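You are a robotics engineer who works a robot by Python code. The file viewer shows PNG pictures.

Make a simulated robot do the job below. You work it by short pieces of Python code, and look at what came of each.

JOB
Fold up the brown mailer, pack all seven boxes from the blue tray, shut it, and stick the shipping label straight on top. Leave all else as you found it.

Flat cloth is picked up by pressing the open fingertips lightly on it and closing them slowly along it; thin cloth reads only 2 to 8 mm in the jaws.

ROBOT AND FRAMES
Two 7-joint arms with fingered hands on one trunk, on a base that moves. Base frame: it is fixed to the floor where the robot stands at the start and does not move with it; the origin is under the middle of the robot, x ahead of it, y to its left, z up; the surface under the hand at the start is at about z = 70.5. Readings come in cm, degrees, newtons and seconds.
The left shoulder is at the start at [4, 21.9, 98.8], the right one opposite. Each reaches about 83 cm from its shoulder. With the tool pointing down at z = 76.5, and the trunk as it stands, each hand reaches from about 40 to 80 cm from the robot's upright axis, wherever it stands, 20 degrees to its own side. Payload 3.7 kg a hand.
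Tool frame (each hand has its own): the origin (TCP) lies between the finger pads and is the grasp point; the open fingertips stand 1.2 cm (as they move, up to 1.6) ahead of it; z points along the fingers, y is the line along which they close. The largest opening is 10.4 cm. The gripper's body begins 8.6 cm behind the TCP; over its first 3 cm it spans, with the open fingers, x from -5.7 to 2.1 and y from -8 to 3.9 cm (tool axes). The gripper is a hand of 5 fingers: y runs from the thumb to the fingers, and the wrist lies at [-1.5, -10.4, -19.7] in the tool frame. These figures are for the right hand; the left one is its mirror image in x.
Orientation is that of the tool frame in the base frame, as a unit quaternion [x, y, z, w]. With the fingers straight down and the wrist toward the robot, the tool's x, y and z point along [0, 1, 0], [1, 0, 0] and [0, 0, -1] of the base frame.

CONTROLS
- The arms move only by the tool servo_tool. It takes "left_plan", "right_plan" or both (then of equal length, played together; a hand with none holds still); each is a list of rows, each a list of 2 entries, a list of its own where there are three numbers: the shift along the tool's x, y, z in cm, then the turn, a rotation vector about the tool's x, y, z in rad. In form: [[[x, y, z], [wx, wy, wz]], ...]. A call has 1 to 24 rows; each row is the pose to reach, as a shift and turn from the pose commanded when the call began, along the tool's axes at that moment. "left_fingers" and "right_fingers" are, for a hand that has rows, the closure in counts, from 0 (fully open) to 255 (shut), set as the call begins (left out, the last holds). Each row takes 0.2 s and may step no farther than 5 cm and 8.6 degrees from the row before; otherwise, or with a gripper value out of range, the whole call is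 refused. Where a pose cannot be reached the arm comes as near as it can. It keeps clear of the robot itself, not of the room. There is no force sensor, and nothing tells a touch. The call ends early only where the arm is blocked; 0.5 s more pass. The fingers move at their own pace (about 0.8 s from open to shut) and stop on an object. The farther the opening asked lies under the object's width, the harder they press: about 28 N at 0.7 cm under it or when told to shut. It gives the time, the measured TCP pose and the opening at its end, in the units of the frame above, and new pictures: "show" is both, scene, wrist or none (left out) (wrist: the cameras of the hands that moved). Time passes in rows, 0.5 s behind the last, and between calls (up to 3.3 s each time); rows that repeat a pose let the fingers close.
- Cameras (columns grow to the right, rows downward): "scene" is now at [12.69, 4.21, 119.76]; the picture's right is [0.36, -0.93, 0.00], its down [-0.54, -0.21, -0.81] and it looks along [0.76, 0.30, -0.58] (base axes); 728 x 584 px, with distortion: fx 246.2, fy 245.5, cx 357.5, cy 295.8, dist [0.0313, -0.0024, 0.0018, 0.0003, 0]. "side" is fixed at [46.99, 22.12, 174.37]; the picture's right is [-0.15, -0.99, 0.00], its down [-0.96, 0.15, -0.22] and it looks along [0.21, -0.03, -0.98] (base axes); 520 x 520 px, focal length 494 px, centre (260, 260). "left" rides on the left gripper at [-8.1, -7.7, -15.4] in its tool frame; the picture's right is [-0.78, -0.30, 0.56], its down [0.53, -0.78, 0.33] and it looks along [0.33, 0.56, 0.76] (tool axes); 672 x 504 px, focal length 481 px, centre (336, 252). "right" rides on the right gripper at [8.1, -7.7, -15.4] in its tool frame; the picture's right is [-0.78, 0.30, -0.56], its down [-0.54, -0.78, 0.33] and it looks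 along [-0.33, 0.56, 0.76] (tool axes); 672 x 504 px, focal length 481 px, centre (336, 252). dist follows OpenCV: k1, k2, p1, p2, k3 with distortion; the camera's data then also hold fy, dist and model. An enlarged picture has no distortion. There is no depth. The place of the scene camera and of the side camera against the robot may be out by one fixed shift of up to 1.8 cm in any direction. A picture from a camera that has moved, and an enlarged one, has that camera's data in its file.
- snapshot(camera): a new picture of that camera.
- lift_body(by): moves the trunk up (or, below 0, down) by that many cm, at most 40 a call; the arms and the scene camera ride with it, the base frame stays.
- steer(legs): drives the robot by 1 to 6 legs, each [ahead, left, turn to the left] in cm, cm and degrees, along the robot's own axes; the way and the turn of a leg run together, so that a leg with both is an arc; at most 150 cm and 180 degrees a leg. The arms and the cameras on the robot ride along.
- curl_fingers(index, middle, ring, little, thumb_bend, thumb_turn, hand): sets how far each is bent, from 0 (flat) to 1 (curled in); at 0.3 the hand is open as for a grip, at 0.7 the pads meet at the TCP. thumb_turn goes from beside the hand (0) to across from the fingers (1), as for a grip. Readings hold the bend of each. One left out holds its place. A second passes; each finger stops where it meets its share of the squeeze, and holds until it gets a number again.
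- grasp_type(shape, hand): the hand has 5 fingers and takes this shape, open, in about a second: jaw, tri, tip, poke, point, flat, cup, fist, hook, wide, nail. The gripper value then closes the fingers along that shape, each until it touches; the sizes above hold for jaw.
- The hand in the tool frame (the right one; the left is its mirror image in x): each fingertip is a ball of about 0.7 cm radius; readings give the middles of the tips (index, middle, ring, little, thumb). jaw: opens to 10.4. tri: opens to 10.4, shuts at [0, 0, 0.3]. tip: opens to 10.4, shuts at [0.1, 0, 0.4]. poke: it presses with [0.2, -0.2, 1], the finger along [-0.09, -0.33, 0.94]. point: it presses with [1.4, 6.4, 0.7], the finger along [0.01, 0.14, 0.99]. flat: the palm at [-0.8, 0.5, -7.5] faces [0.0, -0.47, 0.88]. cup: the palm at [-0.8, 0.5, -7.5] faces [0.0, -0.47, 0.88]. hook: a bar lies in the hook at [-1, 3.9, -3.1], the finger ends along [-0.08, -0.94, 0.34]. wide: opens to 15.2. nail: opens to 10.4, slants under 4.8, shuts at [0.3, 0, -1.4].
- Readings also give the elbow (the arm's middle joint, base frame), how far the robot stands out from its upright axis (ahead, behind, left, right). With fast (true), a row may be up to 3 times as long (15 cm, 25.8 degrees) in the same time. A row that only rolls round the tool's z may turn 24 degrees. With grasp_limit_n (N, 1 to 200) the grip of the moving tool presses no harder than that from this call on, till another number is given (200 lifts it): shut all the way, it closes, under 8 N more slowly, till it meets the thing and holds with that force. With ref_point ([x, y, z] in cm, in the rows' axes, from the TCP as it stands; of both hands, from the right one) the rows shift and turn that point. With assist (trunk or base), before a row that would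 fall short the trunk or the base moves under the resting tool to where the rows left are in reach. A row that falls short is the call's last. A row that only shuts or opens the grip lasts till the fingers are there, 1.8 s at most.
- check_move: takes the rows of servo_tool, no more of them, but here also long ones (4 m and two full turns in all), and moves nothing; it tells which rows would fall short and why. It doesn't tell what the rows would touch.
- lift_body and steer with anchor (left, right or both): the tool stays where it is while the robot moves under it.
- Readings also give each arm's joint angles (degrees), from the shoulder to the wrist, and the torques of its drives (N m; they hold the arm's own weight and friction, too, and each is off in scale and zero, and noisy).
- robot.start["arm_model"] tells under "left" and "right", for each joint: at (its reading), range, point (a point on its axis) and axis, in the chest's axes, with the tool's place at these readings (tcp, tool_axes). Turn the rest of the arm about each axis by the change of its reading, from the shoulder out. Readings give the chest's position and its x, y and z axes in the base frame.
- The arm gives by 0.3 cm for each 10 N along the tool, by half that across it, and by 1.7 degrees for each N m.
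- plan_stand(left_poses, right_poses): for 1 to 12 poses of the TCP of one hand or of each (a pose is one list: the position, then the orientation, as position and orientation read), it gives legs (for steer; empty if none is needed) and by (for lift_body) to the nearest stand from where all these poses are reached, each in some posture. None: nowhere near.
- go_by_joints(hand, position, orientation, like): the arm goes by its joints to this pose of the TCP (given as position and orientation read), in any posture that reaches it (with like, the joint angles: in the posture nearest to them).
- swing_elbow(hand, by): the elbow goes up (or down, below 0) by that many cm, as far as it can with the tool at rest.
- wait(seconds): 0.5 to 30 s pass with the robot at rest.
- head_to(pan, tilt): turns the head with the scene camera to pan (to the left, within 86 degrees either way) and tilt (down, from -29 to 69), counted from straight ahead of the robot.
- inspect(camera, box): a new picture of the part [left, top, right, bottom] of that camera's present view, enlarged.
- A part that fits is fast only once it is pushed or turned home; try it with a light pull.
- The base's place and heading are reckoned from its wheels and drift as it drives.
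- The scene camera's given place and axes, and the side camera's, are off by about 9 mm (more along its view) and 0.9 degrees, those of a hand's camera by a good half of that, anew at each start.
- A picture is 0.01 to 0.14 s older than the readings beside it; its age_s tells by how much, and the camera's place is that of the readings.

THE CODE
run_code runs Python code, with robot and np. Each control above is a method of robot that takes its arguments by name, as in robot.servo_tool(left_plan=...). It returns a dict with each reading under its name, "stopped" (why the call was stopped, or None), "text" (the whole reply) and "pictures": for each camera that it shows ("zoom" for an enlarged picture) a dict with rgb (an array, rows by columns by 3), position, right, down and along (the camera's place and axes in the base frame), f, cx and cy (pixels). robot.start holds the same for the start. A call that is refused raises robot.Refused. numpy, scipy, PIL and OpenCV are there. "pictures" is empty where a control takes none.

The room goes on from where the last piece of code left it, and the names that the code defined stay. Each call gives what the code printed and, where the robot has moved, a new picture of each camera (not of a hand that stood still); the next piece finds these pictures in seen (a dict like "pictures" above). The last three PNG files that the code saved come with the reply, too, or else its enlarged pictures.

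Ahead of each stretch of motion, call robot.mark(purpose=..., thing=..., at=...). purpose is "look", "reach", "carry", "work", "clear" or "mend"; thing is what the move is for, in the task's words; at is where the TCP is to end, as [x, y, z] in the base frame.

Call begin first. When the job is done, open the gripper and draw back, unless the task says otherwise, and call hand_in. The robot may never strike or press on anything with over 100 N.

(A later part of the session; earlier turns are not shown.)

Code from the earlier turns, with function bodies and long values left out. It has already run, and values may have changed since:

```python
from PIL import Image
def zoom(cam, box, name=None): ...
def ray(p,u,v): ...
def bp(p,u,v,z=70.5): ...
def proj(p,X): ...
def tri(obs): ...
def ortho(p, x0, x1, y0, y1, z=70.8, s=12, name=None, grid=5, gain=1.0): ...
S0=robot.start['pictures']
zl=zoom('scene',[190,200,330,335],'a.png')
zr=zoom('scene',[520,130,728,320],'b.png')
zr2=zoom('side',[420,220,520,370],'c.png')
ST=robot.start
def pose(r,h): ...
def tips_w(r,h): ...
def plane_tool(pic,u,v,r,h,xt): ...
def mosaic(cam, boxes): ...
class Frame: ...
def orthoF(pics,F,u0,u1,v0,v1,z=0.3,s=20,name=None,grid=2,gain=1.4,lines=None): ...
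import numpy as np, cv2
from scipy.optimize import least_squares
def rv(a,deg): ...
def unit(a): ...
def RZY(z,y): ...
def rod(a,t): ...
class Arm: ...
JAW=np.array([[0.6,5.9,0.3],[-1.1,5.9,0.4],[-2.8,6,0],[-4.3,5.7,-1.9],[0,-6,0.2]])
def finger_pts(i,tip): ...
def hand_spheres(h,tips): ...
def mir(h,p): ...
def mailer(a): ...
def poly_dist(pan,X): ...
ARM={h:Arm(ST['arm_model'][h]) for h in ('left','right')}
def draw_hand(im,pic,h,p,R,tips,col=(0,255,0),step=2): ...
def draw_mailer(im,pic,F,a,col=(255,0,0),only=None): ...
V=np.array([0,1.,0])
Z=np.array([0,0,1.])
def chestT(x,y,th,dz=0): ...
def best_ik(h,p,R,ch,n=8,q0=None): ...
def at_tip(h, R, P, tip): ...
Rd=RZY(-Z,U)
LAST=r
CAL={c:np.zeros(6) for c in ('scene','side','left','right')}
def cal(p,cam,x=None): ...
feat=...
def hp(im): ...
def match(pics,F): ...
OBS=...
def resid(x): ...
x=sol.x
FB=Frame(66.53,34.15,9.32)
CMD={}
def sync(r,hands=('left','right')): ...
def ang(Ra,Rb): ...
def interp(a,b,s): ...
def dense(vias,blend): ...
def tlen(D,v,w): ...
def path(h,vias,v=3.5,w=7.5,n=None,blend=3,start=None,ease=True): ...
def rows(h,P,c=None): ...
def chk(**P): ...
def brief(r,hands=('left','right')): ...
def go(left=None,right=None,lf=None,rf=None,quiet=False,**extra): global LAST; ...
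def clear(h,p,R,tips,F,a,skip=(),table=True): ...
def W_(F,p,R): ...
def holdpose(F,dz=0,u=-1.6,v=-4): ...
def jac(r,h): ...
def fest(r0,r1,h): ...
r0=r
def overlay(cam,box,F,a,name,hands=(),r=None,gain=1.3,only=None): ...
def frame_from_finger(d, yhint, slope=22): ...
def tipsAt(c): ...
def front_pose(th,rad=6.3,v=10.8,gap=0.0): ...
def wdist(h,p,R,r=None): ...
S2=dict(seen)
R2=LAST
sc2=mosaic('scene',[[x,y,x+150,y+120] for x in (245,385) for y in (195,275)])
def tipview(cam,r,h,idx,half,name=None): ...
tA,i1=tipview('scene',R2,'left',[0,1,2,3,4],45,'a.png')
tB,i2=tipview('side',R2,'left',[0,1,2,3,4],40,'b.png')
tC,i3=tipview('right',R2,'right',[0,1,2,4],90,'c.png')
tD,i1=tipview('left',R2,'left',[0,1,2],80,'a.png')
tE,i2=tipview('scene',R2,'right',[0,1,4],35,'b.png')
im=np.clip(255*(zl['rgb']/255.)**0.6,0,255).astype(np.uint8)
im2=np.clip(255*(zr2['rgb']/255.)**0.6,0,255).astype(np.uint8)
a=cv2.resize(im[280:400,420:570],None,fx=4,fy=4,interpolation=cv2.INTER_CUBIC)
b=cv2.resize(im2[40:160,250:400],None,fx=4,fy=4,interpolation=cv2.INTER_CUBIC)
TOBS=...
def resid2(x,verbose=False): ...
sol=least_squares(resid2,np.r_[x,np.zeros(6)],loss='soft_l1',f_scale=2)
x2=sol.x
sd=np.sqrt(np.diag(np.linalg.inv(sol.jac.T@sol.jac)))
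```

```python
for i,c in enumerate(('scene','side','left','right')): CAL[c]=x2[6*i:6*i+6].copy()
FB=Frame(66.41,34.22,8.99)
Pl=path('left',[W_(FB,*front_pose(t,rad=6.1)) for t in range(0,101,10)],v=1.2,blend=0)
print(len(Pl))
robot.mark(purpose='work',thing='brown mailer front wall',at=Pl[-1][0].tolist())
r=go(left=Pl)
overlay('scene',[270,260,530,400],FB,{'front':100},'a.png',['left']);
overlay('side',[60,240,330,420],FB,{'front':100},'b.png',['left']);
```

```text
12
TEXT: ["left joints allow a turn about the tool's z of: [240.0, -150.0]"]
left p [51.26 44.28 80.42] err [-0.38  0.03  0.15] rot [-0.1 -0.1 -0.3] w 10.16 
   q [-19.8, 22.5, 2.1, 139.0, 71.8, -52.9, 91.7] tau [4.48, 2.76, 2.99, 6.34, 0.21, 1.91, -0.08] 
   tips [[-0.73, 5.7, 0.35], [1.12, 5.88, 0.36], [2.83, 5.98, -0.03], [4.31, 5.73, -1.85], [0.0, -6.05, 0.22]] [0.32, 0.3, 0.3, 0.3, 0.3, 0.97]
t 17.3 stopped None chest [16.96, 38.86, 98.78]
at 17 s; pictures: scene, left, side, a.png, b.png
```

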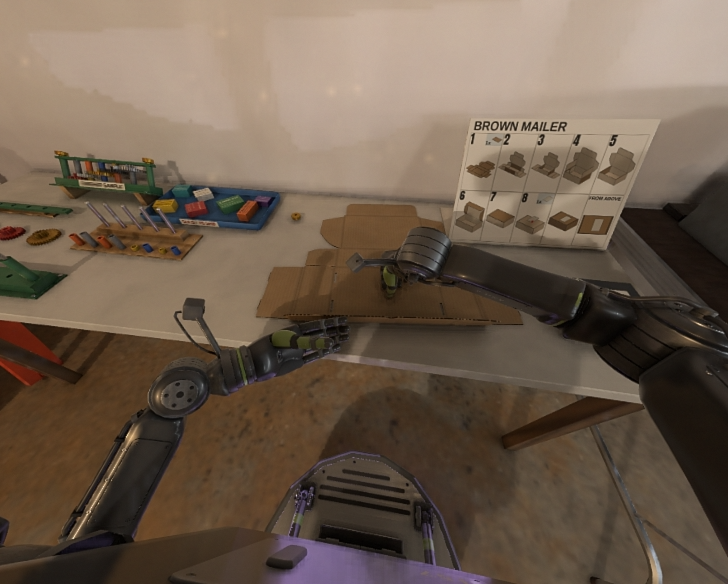

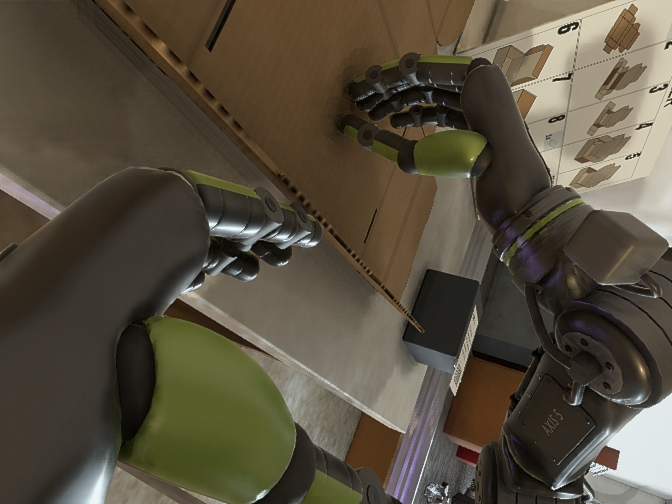

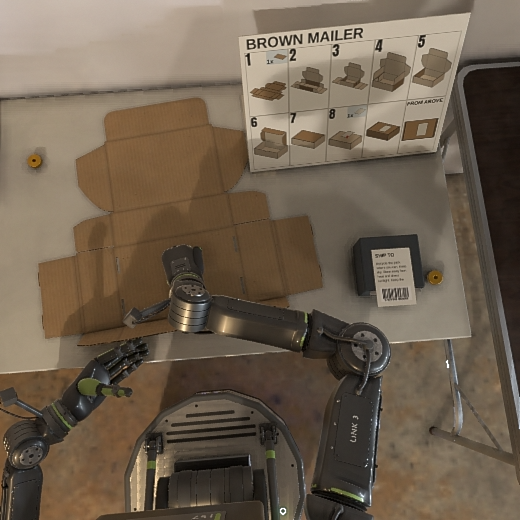

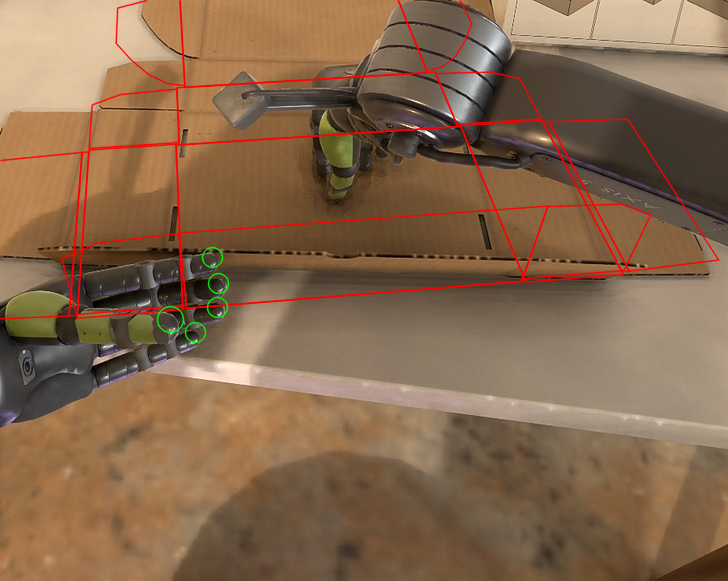

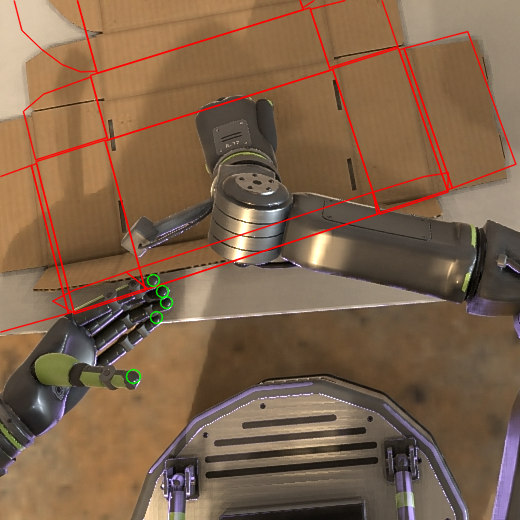

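```python
pa_=zoom('side',[200,20,330,200],'a.png')
pb_=zoom('scene',[400,190,490,265],'b.png')
def fitflat(F,pics,feats=None,verbose=True):
    global feat
    old=feat
    if feats is not None: feat=feats
    m=match(pics,F); feat=old
    A=np.array([o[1] for o in m])*1.006; B=np.array([F.w([o[1][0]+o[4],o[1][1]+o[5],0])[:2] for o in m])
    f=lambda x:(np.c_[A,0*A[:,0]]@rv(Z,x[2]).T)[:,:2].ravel()+np.tile(x[:2],len(A))-B.ravel()
    s=least_squares(f,[F.o[0],F.o[1],F.th],loss='soft_l1',f_scale=0.1)
    if verbose: print(len(m),s.x,np.abs(s.fun).max().round(2),np.median(np.abs(s.fun)).round(2))
    return Frame(*s.x)
scn=[cal(p,'scene') for p in mosaic('scene',[[x,y,x+150,y+120] for x in (245,385) for y in (195,255)])]
Fg=Frame(67.8,34.2,2.5)
Fg=fitflat(Fg,scn); Fg=fitflat(Fg,scn)
overlay('scene',[245,190,535,400],Fg,{'front':68},'c.png',['left']);
```

```text
10 [68.74 34.98  1.74] 0.19 0.05
11 [68.74 34.98  1.68] 0.16 0.04
at 17 s; pictures: a.png, b.png, c.png
```

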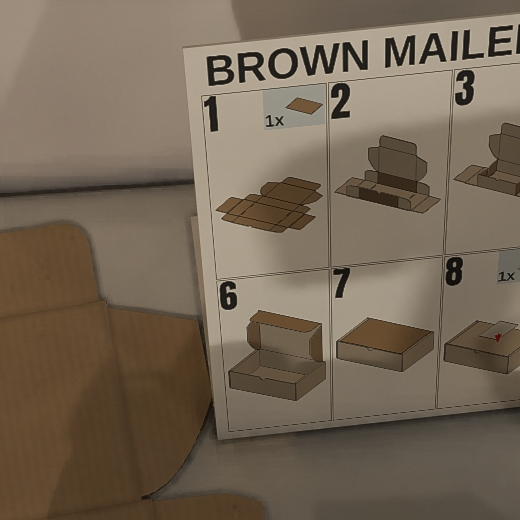

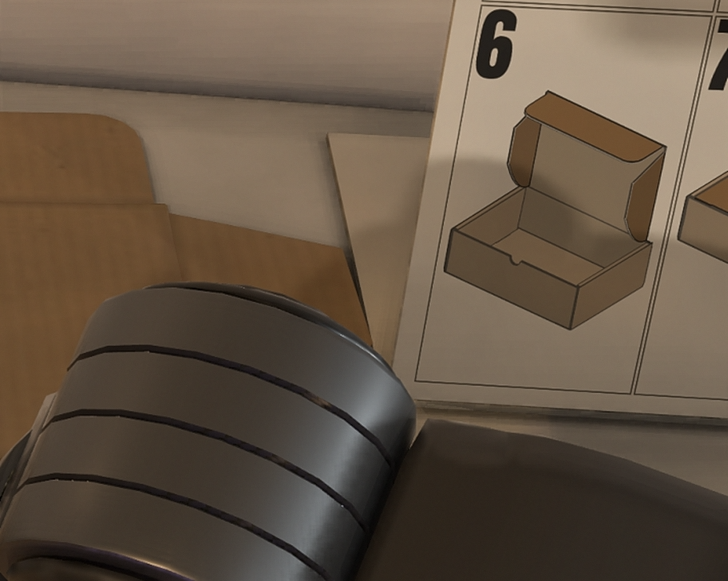

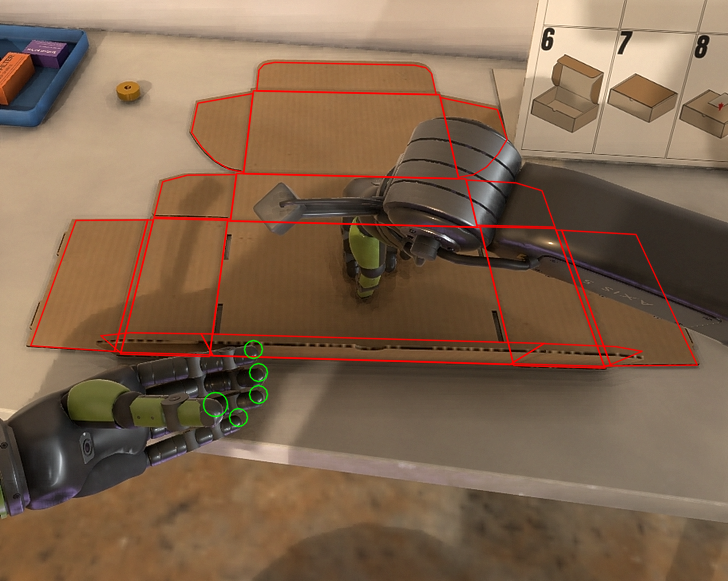

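```python
FREE=[(ST,'left'),(ST,'right'),(r0,'right'),(r0,'left'),(R2,'left')]
def greg(r,h):
    pp,RR,P,A=ARM[h].fk(np.array(r[h+'_joint angles']),True); g=np.array([0,0,9.81]); cols=[]
    w=pp+RR@mir(h,[-1.5,-10.4,-19.7])
    f=lambda X,n:np.array([np.cross(A[j],(X-P[j])/100)@g if j<n else 0 for j in range(7)])
    cols=[f(P[3],3),f(w,5)]+[np.array([np.cross(A[j],RR@mir(h,e))@g for j in range(7)]) for e in np.eye(3)]
    return np.array(cols).T
TW=1/np.array([.8,.8,.6,.6,.15,.15,.1])
def gfit():
    A=np.vstack([greg(r,h)*TW[:,None] for r,h in FREE]); b=np.hstack([np.array(r[h+'_joint torques'])*TW for r,h in FREE])
    s=np.linalg.lstsq(A,b,rcond=None)[0]; return s,((A@s-b).reshape(-1,7)/TW)
GP,res=gfit(); print(np.round(GP,3).tolist()); print(res)
def force(r,h,tip=(0,0,0)):
    pp,RR,P,A=ARM[h].fk(np.array(r[h+'_joint angles']),True); X=pp+RR@mir(h,tip); Rc=np.array(r['chest axes']).T
    J=Rc@np.cross(A,X-P).T/100; d=np.array(r[h+'_joint torques'])-greg(r,h)@GP
    return np.linalg.lstsq(-(J.T)*TW[:,None],d*TW,rcond=None)[0], d
print(force(LAST,'left',JAW[0])); print(force(LAST,'right')); print(force(R2,'right')); print(force(R2,'left',JAW[0]))
brief(LAST)
```

```text
[2.532, 2.298, 0.004, 0.075, 0.072]
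[[-3.54 -0.56 -0.46 -0.3  -0.04 -0.09  0.01]
 [ 2.82  0.88  0.13  1.44  0.05  0.12 -0.05]
 [ 2.25  1.37  0.25  1.63 -0.01 -0.06 -0.01]
 [-3.7  -0.4  -0.45 -0.2  -0.04 -0.08  0.  ]
 [ 1.16 -0.35 -0.1   0.01  0.13 -0.02 -0.14]]
(array([-5.72,  1.56, -1.84]), array([ 1.7 , -0.49,  0.85,  0.06, -0.21,  1.17,  0.06]))
(array([-2.18, -1.09, 12.16]), array([-6.49, -1.38, -3.13, -2.07,  0.62,  0.52, -0.09]))
(array([-5.88, -2.32, 12.23]), array([-5.68, -1.4 , -2.05, -3.06,  0.07,  0.09,  0.01]))
(array([ 0.79, -1.14,  0.78]), array([-1.16,  0.35,  0.1 , -0.01, -0.13,  0.02,  0.14]))
left p [51.26 44.28 80.42] err [-0.38  0.03  0.15] rot [-0.1 -0.1 -0.3] w 10.16 
   q [-19.8, 22.5, 2.1, 139.0, 71.8, -52.9, 91.7] tau [4.48, 2.76, 2.99, 6.34, 0.21, 1.91, -0.08] 
   tips [[-0.73, 5.7, 0.35], [1.12, 5.88, 0.36], [2.83, 5.98, -0.03], [4.31, 5.73, -1.85], [0.0, -6.05, 0.22]] [0.32, 0.3, 0.3, 0.3, 0.3, 0.97]
right p [69.04 34.36 72.12] err [ 0.04 -0.19  0.46] rot [-0.1 -0.2 -0.1] w 0.64 
   q [70.6, 22.1, -78.6, 99.0, -139.7, 78.2, -117.8] tau [9.98, -1.93, 4.49, 0.1, -0.01, 0.15, -0.07] 
   tips [[0.55, 1.01, 0.35], [-1.04, 0.98, 0.4], [-2.66, 1.12, 0.13], [-4.24, 1.28, -1.19], [0.09, -1.28, 0.31]] [0.68, 0.68, 0.67, 0.67, 0.68, 1.0]
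t 17.3 stopped None chest [16.96, 38.86, 98.78]
at 17 s; pictures: none, as the robot has not moved
```

```python
FB=Fg
def tipsR(r,h): return mir(h,np.array(r[h+'_fingertips']))
for th in (110,115,120,125,130): print(th,clear('right',*pose(LAST,'right'),tipsR(LAST,'right'),FB,{'front':th},skip=('base',),table=False))
print(FB.l(tips_w(LAST,'left')), FB.l(tips_w(LAST,'right')))
for th in (55,60,65,70): print(th,clear('left',*pose(LAST,'left'),JAW,FB,{'front':th}))
pl=cal(seen['left'],'left'); im=pl['rgb'].copy(); draw_mailer(im,pl,FB,{'front':63}); Image.fromarray(im).save('a.png')
```

```text
110 {'front': (2.03, 'thumbMC')}
115 {'front': (1.38, 'thumbMC')}
120 {'front': (0.74, 'thumbMC')}
125 {'front': (0.13, 'thumbMC')}
130 {'front': (-0.34, 'thumbMC')}
[[-12.52   8.96   6.68]
 [-13.64   8.54   5.26]
 [-14.76   8.54   3.9 ]
 [-16.05  10.03   2.61]
 [-21.61  10.31  14.04]] [[ 1.21  0.05  1.27]
 [ 1.39 -1.53  1.23]
 [ 1.74 -3.11  1.5 ]
 [ 2.1  -4.66  2.82]
 [-1.   -0.7   1.3 ]]
55 {'front': (-0.98, 'indexM'), 'earFL': (-0.49, 'indexM'), 'table': (1.6, 'littleM')}
60 {'front': (-0.68, 'index'), 'earFL': (0.08, 'indexM'), 'table': (1.6, 'littleM')}
65 {'front': (-0.04, 'index'), 'earFL': (0.71, 'indexM'), 'table': (1.6, 'littleM')}
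70 {'front': (0.59, 'index'), 'earFL': (1.37, 'indexM'), 'table': (1.6, 'littleM')}
at 17 s; pictures: a.png
```

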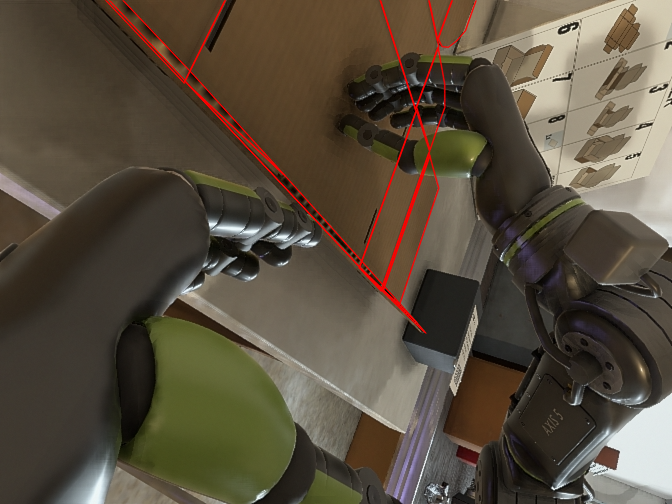

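```python
robot.mark(purpose='work',thing='brown mailer front wall',at=W_(FB,*front_pose(118,rad=6.6,v=7))[0].tolist())
Hh=(CMD['right'][0]+[0,0,-0.4],CMD['right'][1])
Pl=[CMD['left']]+path('left',[W_(FB,*front_pose(t,rad=6.7,v=np.interp(t,[65,100],[9,7]))) for t in (72,80,90,100,110,118)],v=0.9,blend=0)
print(len(Pl),clear('left',*Pl[-1],JAW,FB,{'front':118}))
r=go(left=Pl,right=[Hh])
print(force(LAST,'left',JAW[0])[0],force(LAST,'right')[0])
scn=[cal(p,'scene') for p in mosaic('scene',[[x,y,x+150,y+120] for x in (245,385) for y in (195,255)])]
Fg=fitflat(FB,scn)
overlay('scene',[245,190,535,400],Fg,{'front':115},'c.png',['left']);
```

```text
11 {'front': (0.02, 'index'), 'earFL': (0.84, 'indexP'), 'table': (1.88, 'littleM'), 'base': (1.93, 'littleM'), 'sideL': (2.3, 'littleM')}
TEXT: ["left joints allow a turn about the tool's z of: [230.0, -140.0]", "right joints allow a turn about the tool's z of: [130.0, -40.0]"]
left p [57.34 42.85 80.69] err [-0.35 -0.1   0.16] rot [0.  0.  0.3] w 10.12 
   q [0.7, 27.9, -5.4, 125.9, 76.9, -59.2, 93.3] tau [10.9, 3.88, 4.44, 3.71, -0.14, 1.72, -0.11] 
   tips [[-0.61, 5.26, 0.49], [1.05, 5.85, 0.45], [2.83, 5.98, -0.03], [4.31, 5.73, -1.85], [0.0, -6.05, 0.22]] [0.34, 0.31, 0.3, 0.3, 0.3, 0.97]
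right p [68.95 34.6  71.95] err [-0.05  0.05  0.69] rot [ 0.  -0.5  0.1] w 0.51 
   q [70.5, 22.1, -78.7, 99.0, -140.1, 77.9, -117.7] tau [7.72, -0.66, 2.89, -0.56, 0.32, 0.56, -0.12] 
   tips [[0.55, 1.01, 0.35], [-1.04, 0.98, 0.4], [-2.66, 1.12, 0.13], [-4.24, 1.28, -1.19], [-0.05, -1.12, 0.33]] [0.67, 0.67, 0.67, 0.67, 0.68, 1.0]
t 20.0 stopped None chest [16.92, 38.87, 98.79]
[-7.17  2.91  0.05] [-2.25 -0.3  16.62]
1 [69.47 33.94  1.21] 0.0 0.0
at 20 s; pictures: scene, left, side, c.png
```

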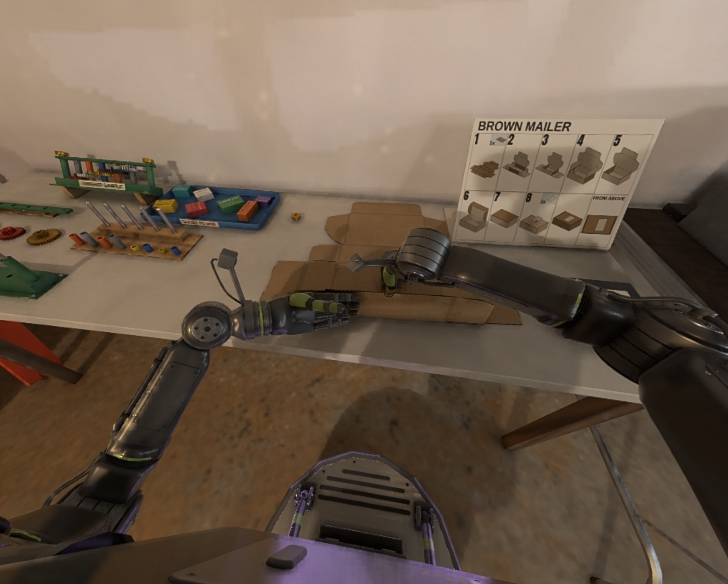

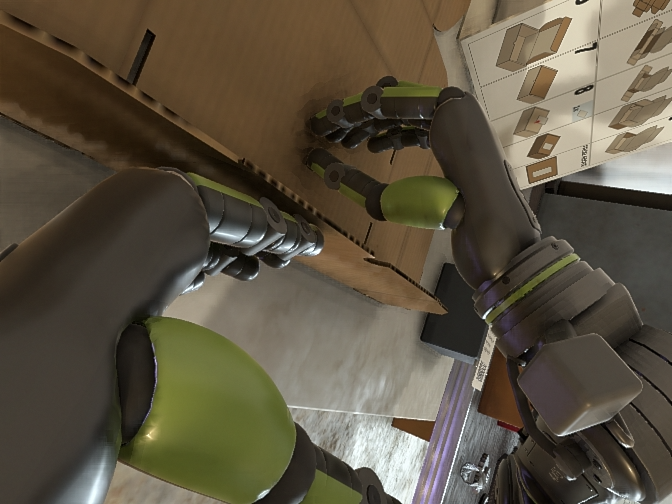

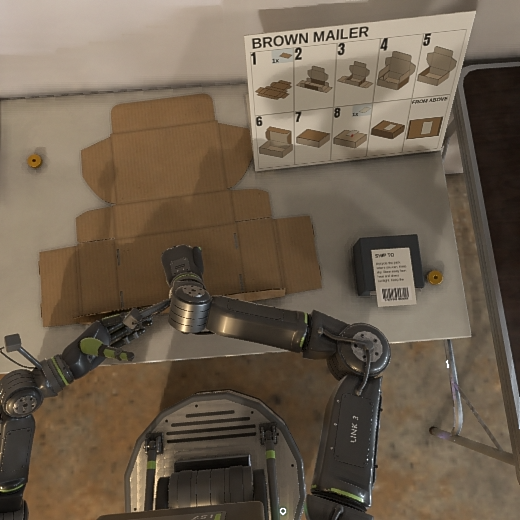

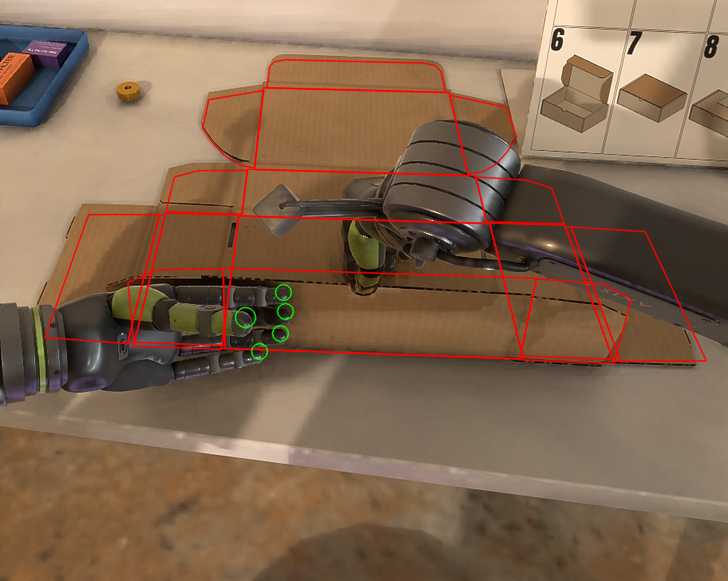

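```python
Fg=fitflat(Frame(70.2,35.2,-1.5),scn); Fg=fitflat(Fg,scn)
overlay('side',[30,70,330,370],Fg,{'front':100},'a.png',['left']);
overlay('left',[0,0,480,360],Fg,{'front':100},'b.png',['left']);
zoom('side',[90,60,290,200],'c.png')
print(bp(cal(S0['side'],'side'),250,172),bp(cal(seen['side'],'side'),256,171))
```

```text
8 [69.92 34.92 -0.8 ] 0.16 0.03
8 [69.92 34.93 -0.79] 0.19 0.03
[90.1  16.47 70.5 ] [90.12 15.09 70.5 ]
at 20 s; pictures: a.png, b.png, c.png
```

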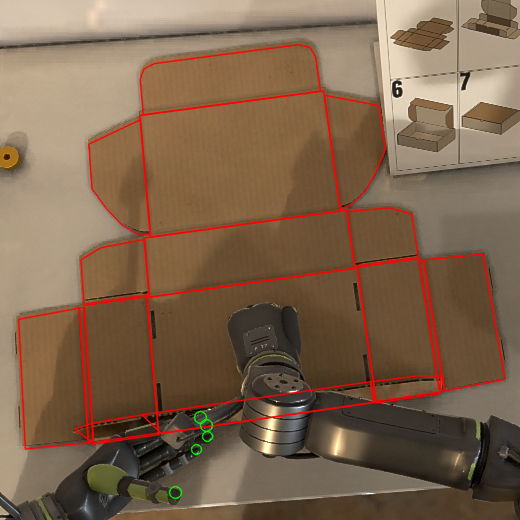

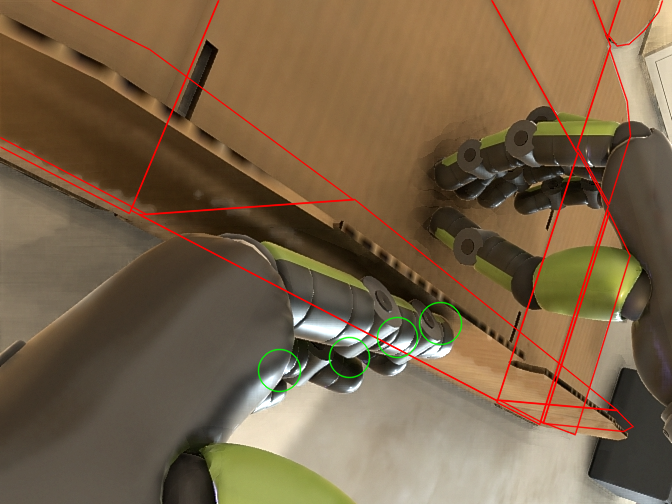

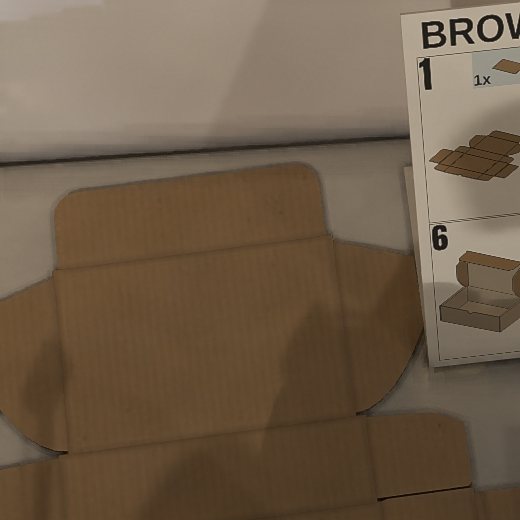

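```python
FB=Fg
print(FB.l(tips_w(LAST,'left'))[0])
Pl=path('left',[W_(FB,*front_pose(t,rad=6.6,v=np.interp(t,[55,95],[5,7]))) for t in (88,75,65,55)],v=1.2,blend=0)
robot.mark(purpose='mend',thing='brown mailer front wall',at=Pl[-1][0].tolist())
r=go(left=Pl)
print(force(LAST,'left',JAW[0])[0],force(LAST,'right')[0])
scn=[cal(p,'scene') for p in mosaic('scene',[[x,y,x+150,y+120] for x in (245,385) for y in (195,255)])]
Fg=fitflat(FB,scn)
overlay('scene',[245,190,535,400],Fg,{'front':65},'c.png',['left']);
overlay('left',[0,0,480,360],Fg,{'front':65},'b.png',['left']);
```

```text
[-8.54  6.58  7.08]
TEXT: ["left joints allow a turn about the tool's z of: [70.0, -150.0]"]
left p [51.94 42.26 78.65] err [-0.33  0.01  0.  ] rot [0.1 0.1 0.2] w 10.41 
   q [-13.4, 21.6, -3.2, 124.3, 92.7, -54.1, 71.2] tau [6.23, 2.78, 2.16, 6.39, 0.63, 0.49, -0.01] 
   tips [[-0.71, 5.89, 0.25], [1.07, 5.88, 0.43], [2.83, 5.98, -0.03], [4.31, 5.73, -1.85], [0.0, -5.88, 0.21]] [0.3, 0.3, 0.3, 0.3, 0.3, 0.97]
t 22.0 stopped None chest [16.95, 38.85, 98.79]
[-1.87  2.63  0.09] [-2.27 -0.6  15.07]
10 [69.93 34.94 -0.79] 0.19 0.03
at 22 s; pictures: scene, left, side, c.png, b.png
```

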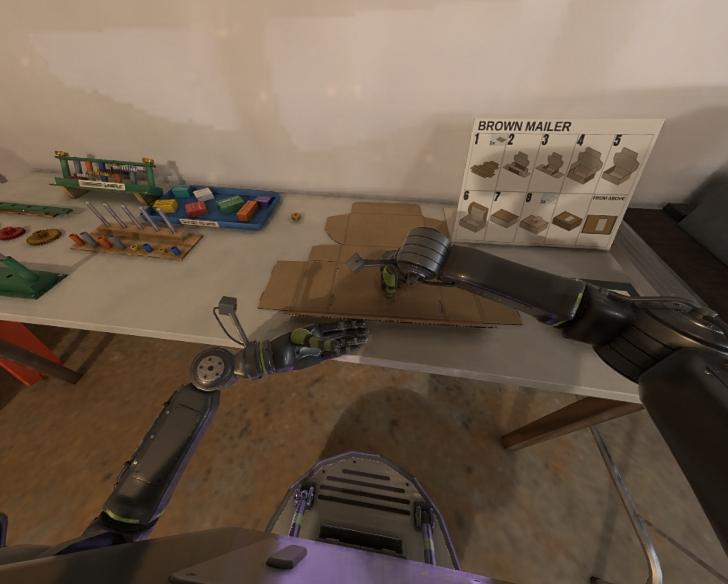

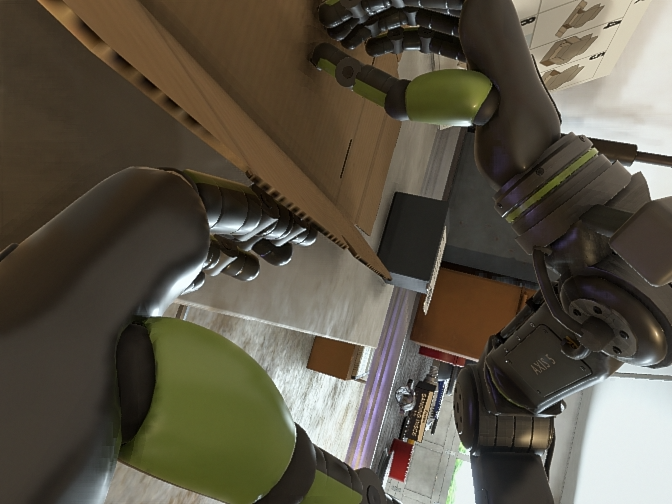

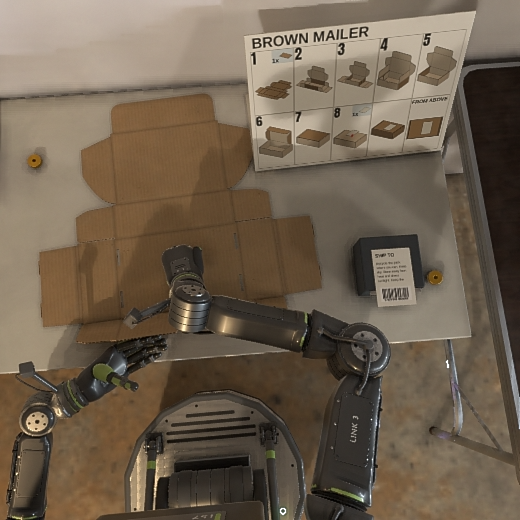

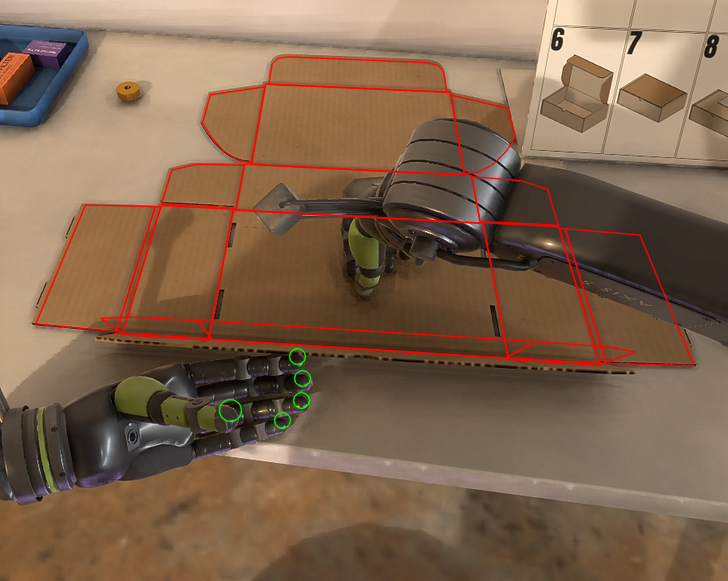

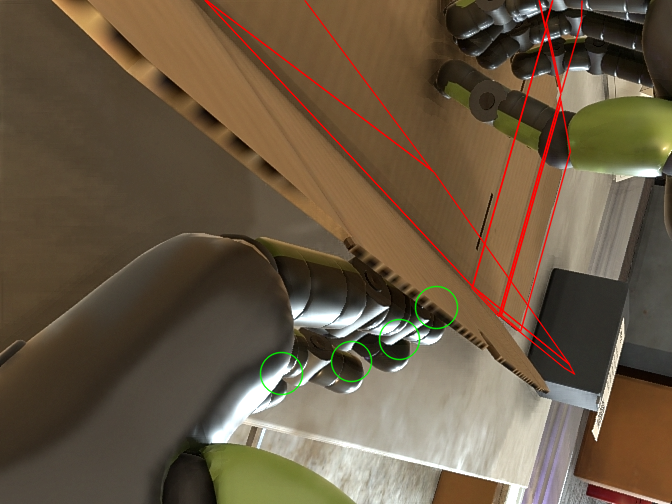

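```python
FB=Fg
overlay('scene',[290,300,390,380],FB,{'front':48},'a.png',[],gain=1.8);
zoom('left',[220,150,380,270],'b.png')
print(force(LAST,'left',JAW[0])[1], force(R2,'left',JAW[0])[1])
for th in (45,50,55): print(th,clear('left',*pose(LAST,'left'),JAW,FB,{'front':th}))
```

```text
[ 1.75 -0.25 -0.16 -0.24 -0.02  0.06  0.13] [-1.16  0.35  0.1  -0.01 -0.13  0.02  0.14]
45 {'front': (-0.82, 'index'), 'table': (-0.67, 'littleP'), 'earFL': (0.2, 'palm')}
50 {'table': (-0.67, 'littleP'), 'front': (-0.29, 'index'), 'earFL': (0.86, 'palm')}
55 {'table': (-0.67, 'littleP'), 'front': (0.3, 'index'), 'earFL': (1.51, 'palm')}
at 22 s; pictures: a.png, b.png
```

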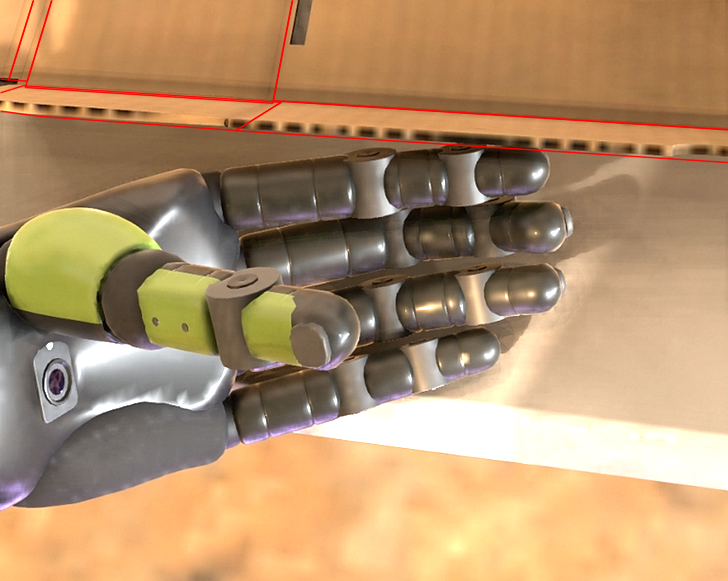

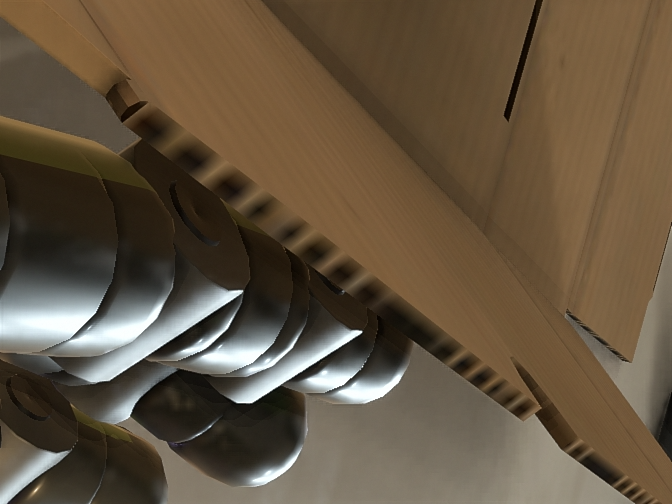

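```python
def hh(pl,tl,pr,tr):
    A,ra,na=hand_spheres('left',tl); B,rb,nb=hand_spheres('right',tr)
    A=pl[0]+A@pl[1].T; B=pr[0]+B@pr[1].T; D=np.linalg.norm(A[:,None]-B[None],axis=2)-ra[:,None]-rb[None]
    i,j=np.unravel_index(D.argmin(),D.shape); return round(float(D[i,j]),1),str(na[i]),str(nb[j])
def front_pose(th,rad=6.3,v=10.8,gap=0.0,yh=0.55):
    n=rv(V,th)@Z
    R=frame_from_finger(-V+0.22*n-0.1*Z*(th<90)*(90-th)/40,[yh,0,-1])
    P=np.array([-8.65,v,0.13])+rv(V,th)@np.array([-rad,0,-0.85-gap])
    return at_tip('left',R,P,JAW[0]),R
H3=W_(FB,[4.5,3.5,1.45],Rd); TR=tipsR(LAST,'right')
for th in (52,65,80,100,120,140,152):
    P=W_(FB,*front_pose(th,rad=6.5,v=6.5)); print(th,round(wdist('left',*P)),clear('left',*P,JAW,FB,{'front':th}),hh(P,JAW,H3,TR),clear('right',*H3,TR,FB,{'front':th},skip=('base',),table=False))
chk(left=[W_(FB,*front_pose(th,rad=6.5,v=6.5)) for th in (52,65,80,100,120,140,152)],right=[H3]*7);
```

```text
52 32 {'front': (0.02, 'index'), 'earFL': (0.47, 'palm'), 'table': (0.5, 'littleP')} (11.9, 'thumb', 'wrist') {'back': (2.16, 'index')}
65 31 {'front': (0.02, 'index'), 'earFL': (0.82, 'indexP'), 'table': (1.5, 'littleP')} (10.5, 'thumb', 'wrist') {'back': (2.16, 'index')}
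80 32 {'front': (0.02, 'index'), 'earFL': (0.92, 'indexP'), 'table': (2.32, 'littleM')} (8.9, 'thumb', 'wrist') {'back': (2.16, 'index')}
100 33 {'front': (0.02, 'index'), 'earFL': (0.93, 'indexP')} (6.7, 'thumb', 'wrist') {'back': (2.16, 'index')}
120 35 {'front': (0.02, 'index'), 'earFL': (0.95, 'indexP')} (5.0, 'thumb', 'wrist') {'back': (2.16, 'index')}
140 38 {'front': (0.02, 'index'), 'earFL': (1.0, 'indexP'), 'base': (1.38, 'littleM'), 'table': (1.63, 'littleM'), 'sideL': (1.87, 'littleP')} (3.7, 'thumbP', 'cam') {'back': (2.16, 'index')}
152 40 {'front': (-0.22, 'little'), 'earFL': (0.37, 'littleM'), 'base': (0.46, 'littleM'), 'table': (0.72, 'littleM'), 'sideL': (0.94, 'littleP')} (3.5, 'thumbP', 'cam') {'back': (2.16, 'index')}
every row is in reach
left fingertips at the last pose, as now bent (base frame): [[66.5, 41.4, 74.5], [65.0, 41.4, 73.7], [63.6, 41.8, 72.8], [62.3, 43.7, 72.0], [60.4, 43.6, 84.4]]
right fingertips at the last pose, as now bent (base frame): [[75.5, 38.8, 71.6], [75.4, 37.1, 71.6], [75.5, 35.5, 71.9], [75.7, 33.9, 73.2], [73.3, 38.3, 71.7]]
at 22 s; pictures: scene, side
```

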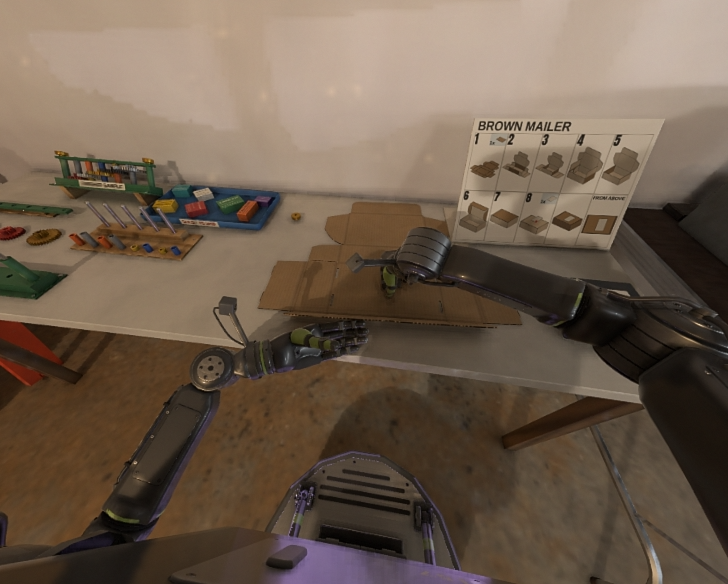

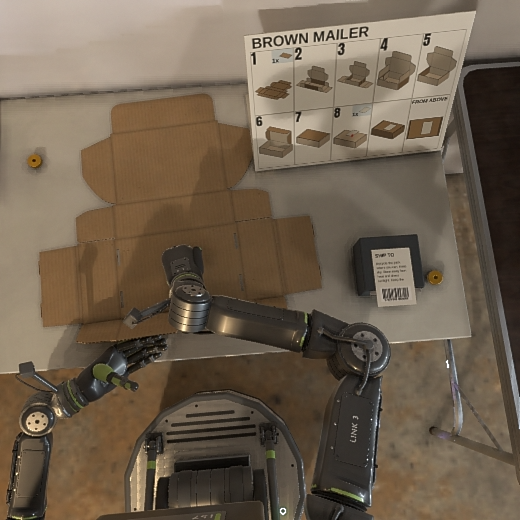

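```python
def lift(P,dz): return (P[0]+[0,0,dz],P[1])
H3=W_(FB,[4.5,3.5,0.4],Rd)
robot.mark(purpose='mend',thing='brown mailer',at=H3[0].tolist())
Pr=path('right',[lift(CMD['right'],2.2),lift(H3,2.6),lift(H3,1.3)],v=2,blend=1)+[lift(H3,0.6),H3]
r=go(right=Pr); print(force(LAST,'right')[0])
Pl=path('left',[W_(FB,*front_pose(t,rad=6.5,v=6.5)) for t in (60,70,80,90,100,110,120,130,140,147)],v=1.0,blend=0)
robot.mark(purpose='work',thing='brown mailer front wall',at=Pl[-1][0].tolist())
r=go(left=Pl)
print(force(LAST,'left',JAW[0]),force(LAST,'right')[0])
def scn_(): return [cal(p,'scene') for p in mosaic('scene',[[x,y,x+150,y+120] for x in (245,385) for y in (195,255)])]
Fg=fitflat(FB,scn_())
overlay('scene',[245,190,535,400],Fg,{'front':138},'c.png',['left']);
overlay('left',[0,0,672,504],Fg,{'front':138},'b.png',['left'],only=['front','earFL','earFR']);
```

```text
TEXT: ["right joints allow a turn about the tool's z of: [70.0, -40.0]"]
right p [74.4  38.49 72.05] err [-0.08  0.11  1.15] rot [ 0.2 -0.2  0.1] w 0.77 
   q [73.2, 9.1, -79.4, 79.5, -141.5, 78.7, -113.1] tau [7.94, -1.76, 2.37, -2.31, 0.27, 0.18, -0.05] 
   tips [[0.62, 1.07, 0.31], [-1.04, 0.98, 0.4], [-2.66, 1.12, 0.13], [-4.24, 1.28, -1.19], [-0.17, -1.06, 0.33]] [0.67, 0.67, 0.67, 0.67, 0.67, 1.0]
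t 24.4 stopped None chest [16.87, 38.92, 98.82]
[-5.58 -1.48 20.4 ]
TEXT: ["left joints allow a turn about the tool's z of: [220.0, -120.0]"]
left p [62.47 42.76 80.2 ] err [-0.58 -0.05  0.56] rot [0.3 0.4 0.5] w 10.1 
   q [17.9, 31.3, -13.4, 111.1, 84.3, -68.4, 105.0] tau [11.67, 6.49, 3.69, 0.27, -1.45, 1.22, -0.11] 
   tips [[-0.6, 5.8, 0.34], [1.15, 5.54, 0.54], [2.83, 5.98, -0.03], [4.31, 5.73, -1.85], [0.0, -6.01, 0.26]] [0.31, 0.33, 0.3, 0.3, 0.3, 0.97]
t 27.9 stopped None chest [16.79, 38.93, 98.78]
(array([-9.38,  2.36,  6.8 ]), array([ 0.83,  2.14, -0.75, -4.88, -1.94,  0.55, -0.  ])) [ 0.09 -1.23 18.82]
6 [70.66 35.17 -2.12] 0.12 0.04
at 28 s; pictures: scene, right, left, side, c.png, b.png
```

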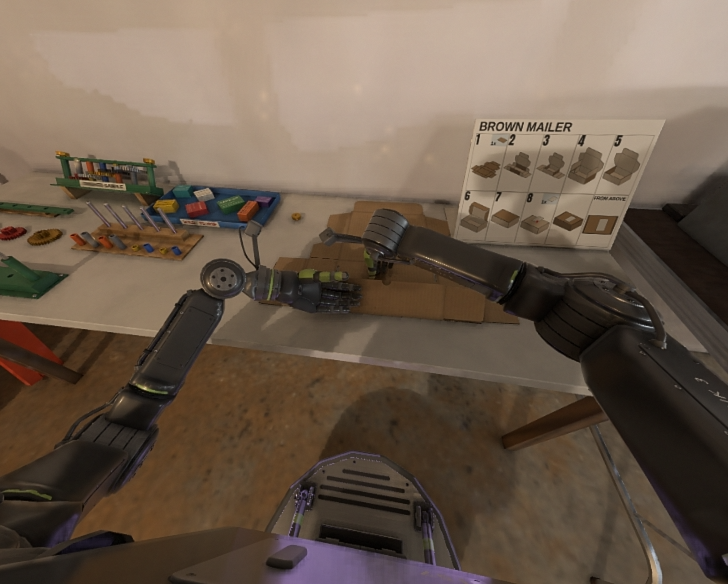

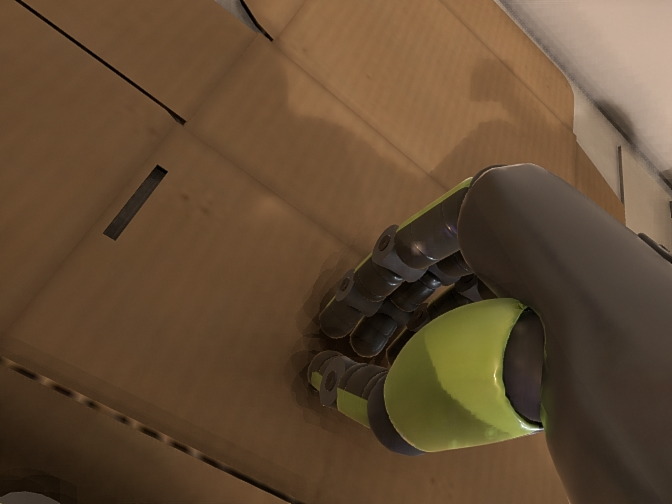

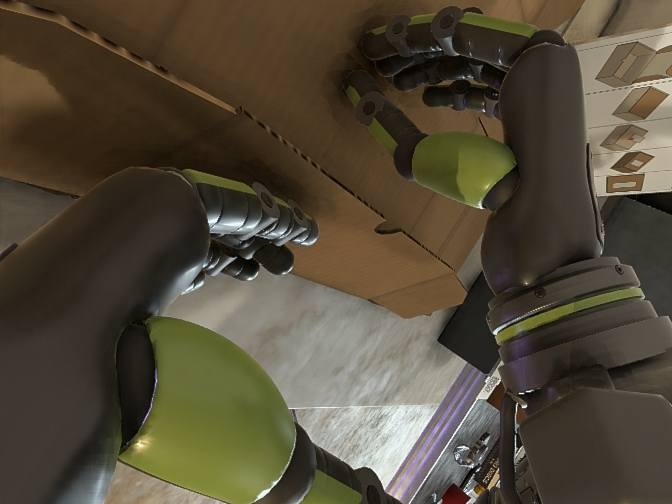

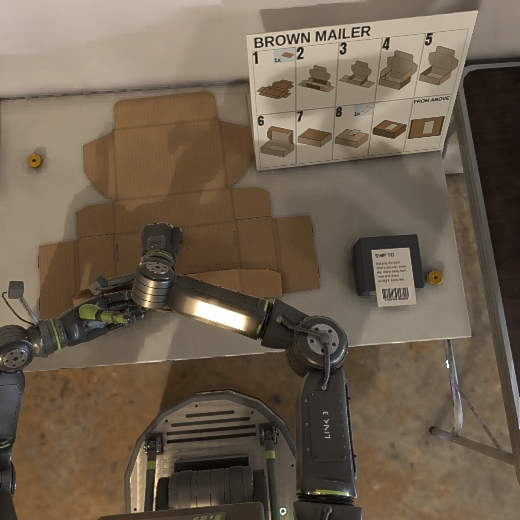

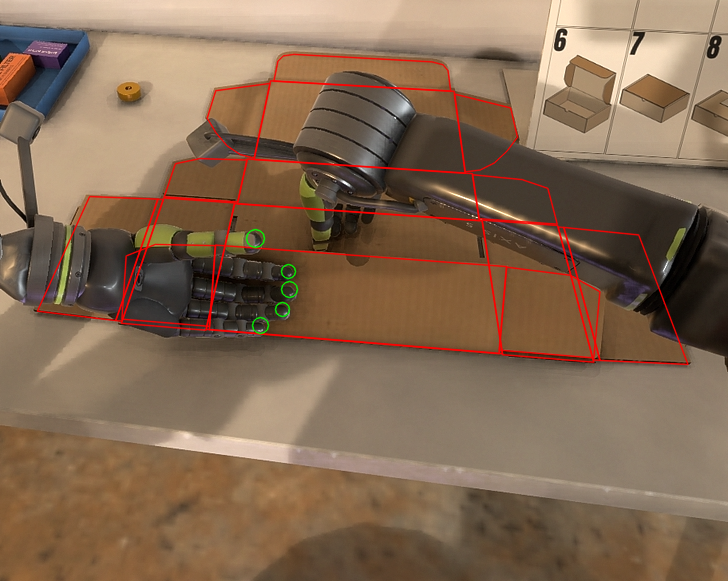

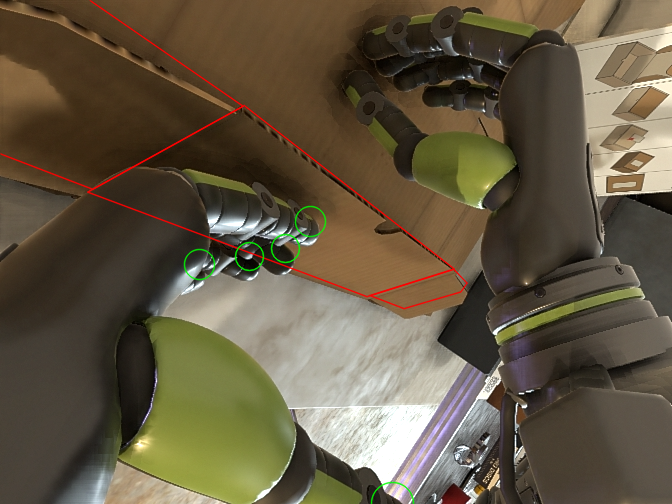

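```python
FB=Fg
Pl=path('left',[W_(FB,*front_pose(t,rad=6.5+(135-t)*0.02,v=6.5+(135-t)*0.03)) for t in (130,115,100,85,70)],v=1.6,blend=0)
print([clear('left',*P,JAW,FB,{'front':90}).get('table') for P in Pl])
robot.mark(purpose='clear',thing='brown mailer front wall',at=Pl[-1][0].tolist())
r=go(left=Pl)
print(force(LAST,'left',JAW[0]),force(LAST,'right')[0])
Fg=fitflat(FB,scn_())
overlay('scene',[245,190,535,400],Fg,{'front':85},'c.png',['left']);
overlay('left',[0,0,672,504],Fg,{'front':85},'b.png',['left'],only=['front','earFL','earFR']);
```

```text
[(1.66, 'littleM'), (2.46, 'littleM'), None, None, None, None, None, None]
TEXT: ["left joints allow a turn about the tool's z of: [100.0, -130.0]"]
left p [55.18 46.   82.13] err [-0.23 -0.11  0.09] rot [-0.   0.1 -0.2] w 10.36 
   q [-4.2, 31.1, 1.0, 124.9, 94.1, -62.2, 99.1] tau [8.68, 4.93, 3.5, 5.62, 0.49, 0.87, 0.0] 
   tips [[-0.55, 5.9, 0.28], [1.04, 5.99, 0.25], [2.83, 5.98, -0.03], [4.31, 5.73, -1.85], [0.02, -5.88, 0.17]] [0.3, 0.3, 0.3, 0.3, 0.3, 0.97]
t 30.5 stopped None chest [16.91, 38.9, 98.74]
(array([-2.22,  2.29, -0.05]), array([ 2.33, -0.3 , -0.11,  0.16, -0.12,  0.26,  0.11])) [ 0.24  2.69 20.41]
8 [70.68 35.15 -2.16] 0.16 0.05
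at 31 s; pictures: scene, left, side, c.png, b.png
```

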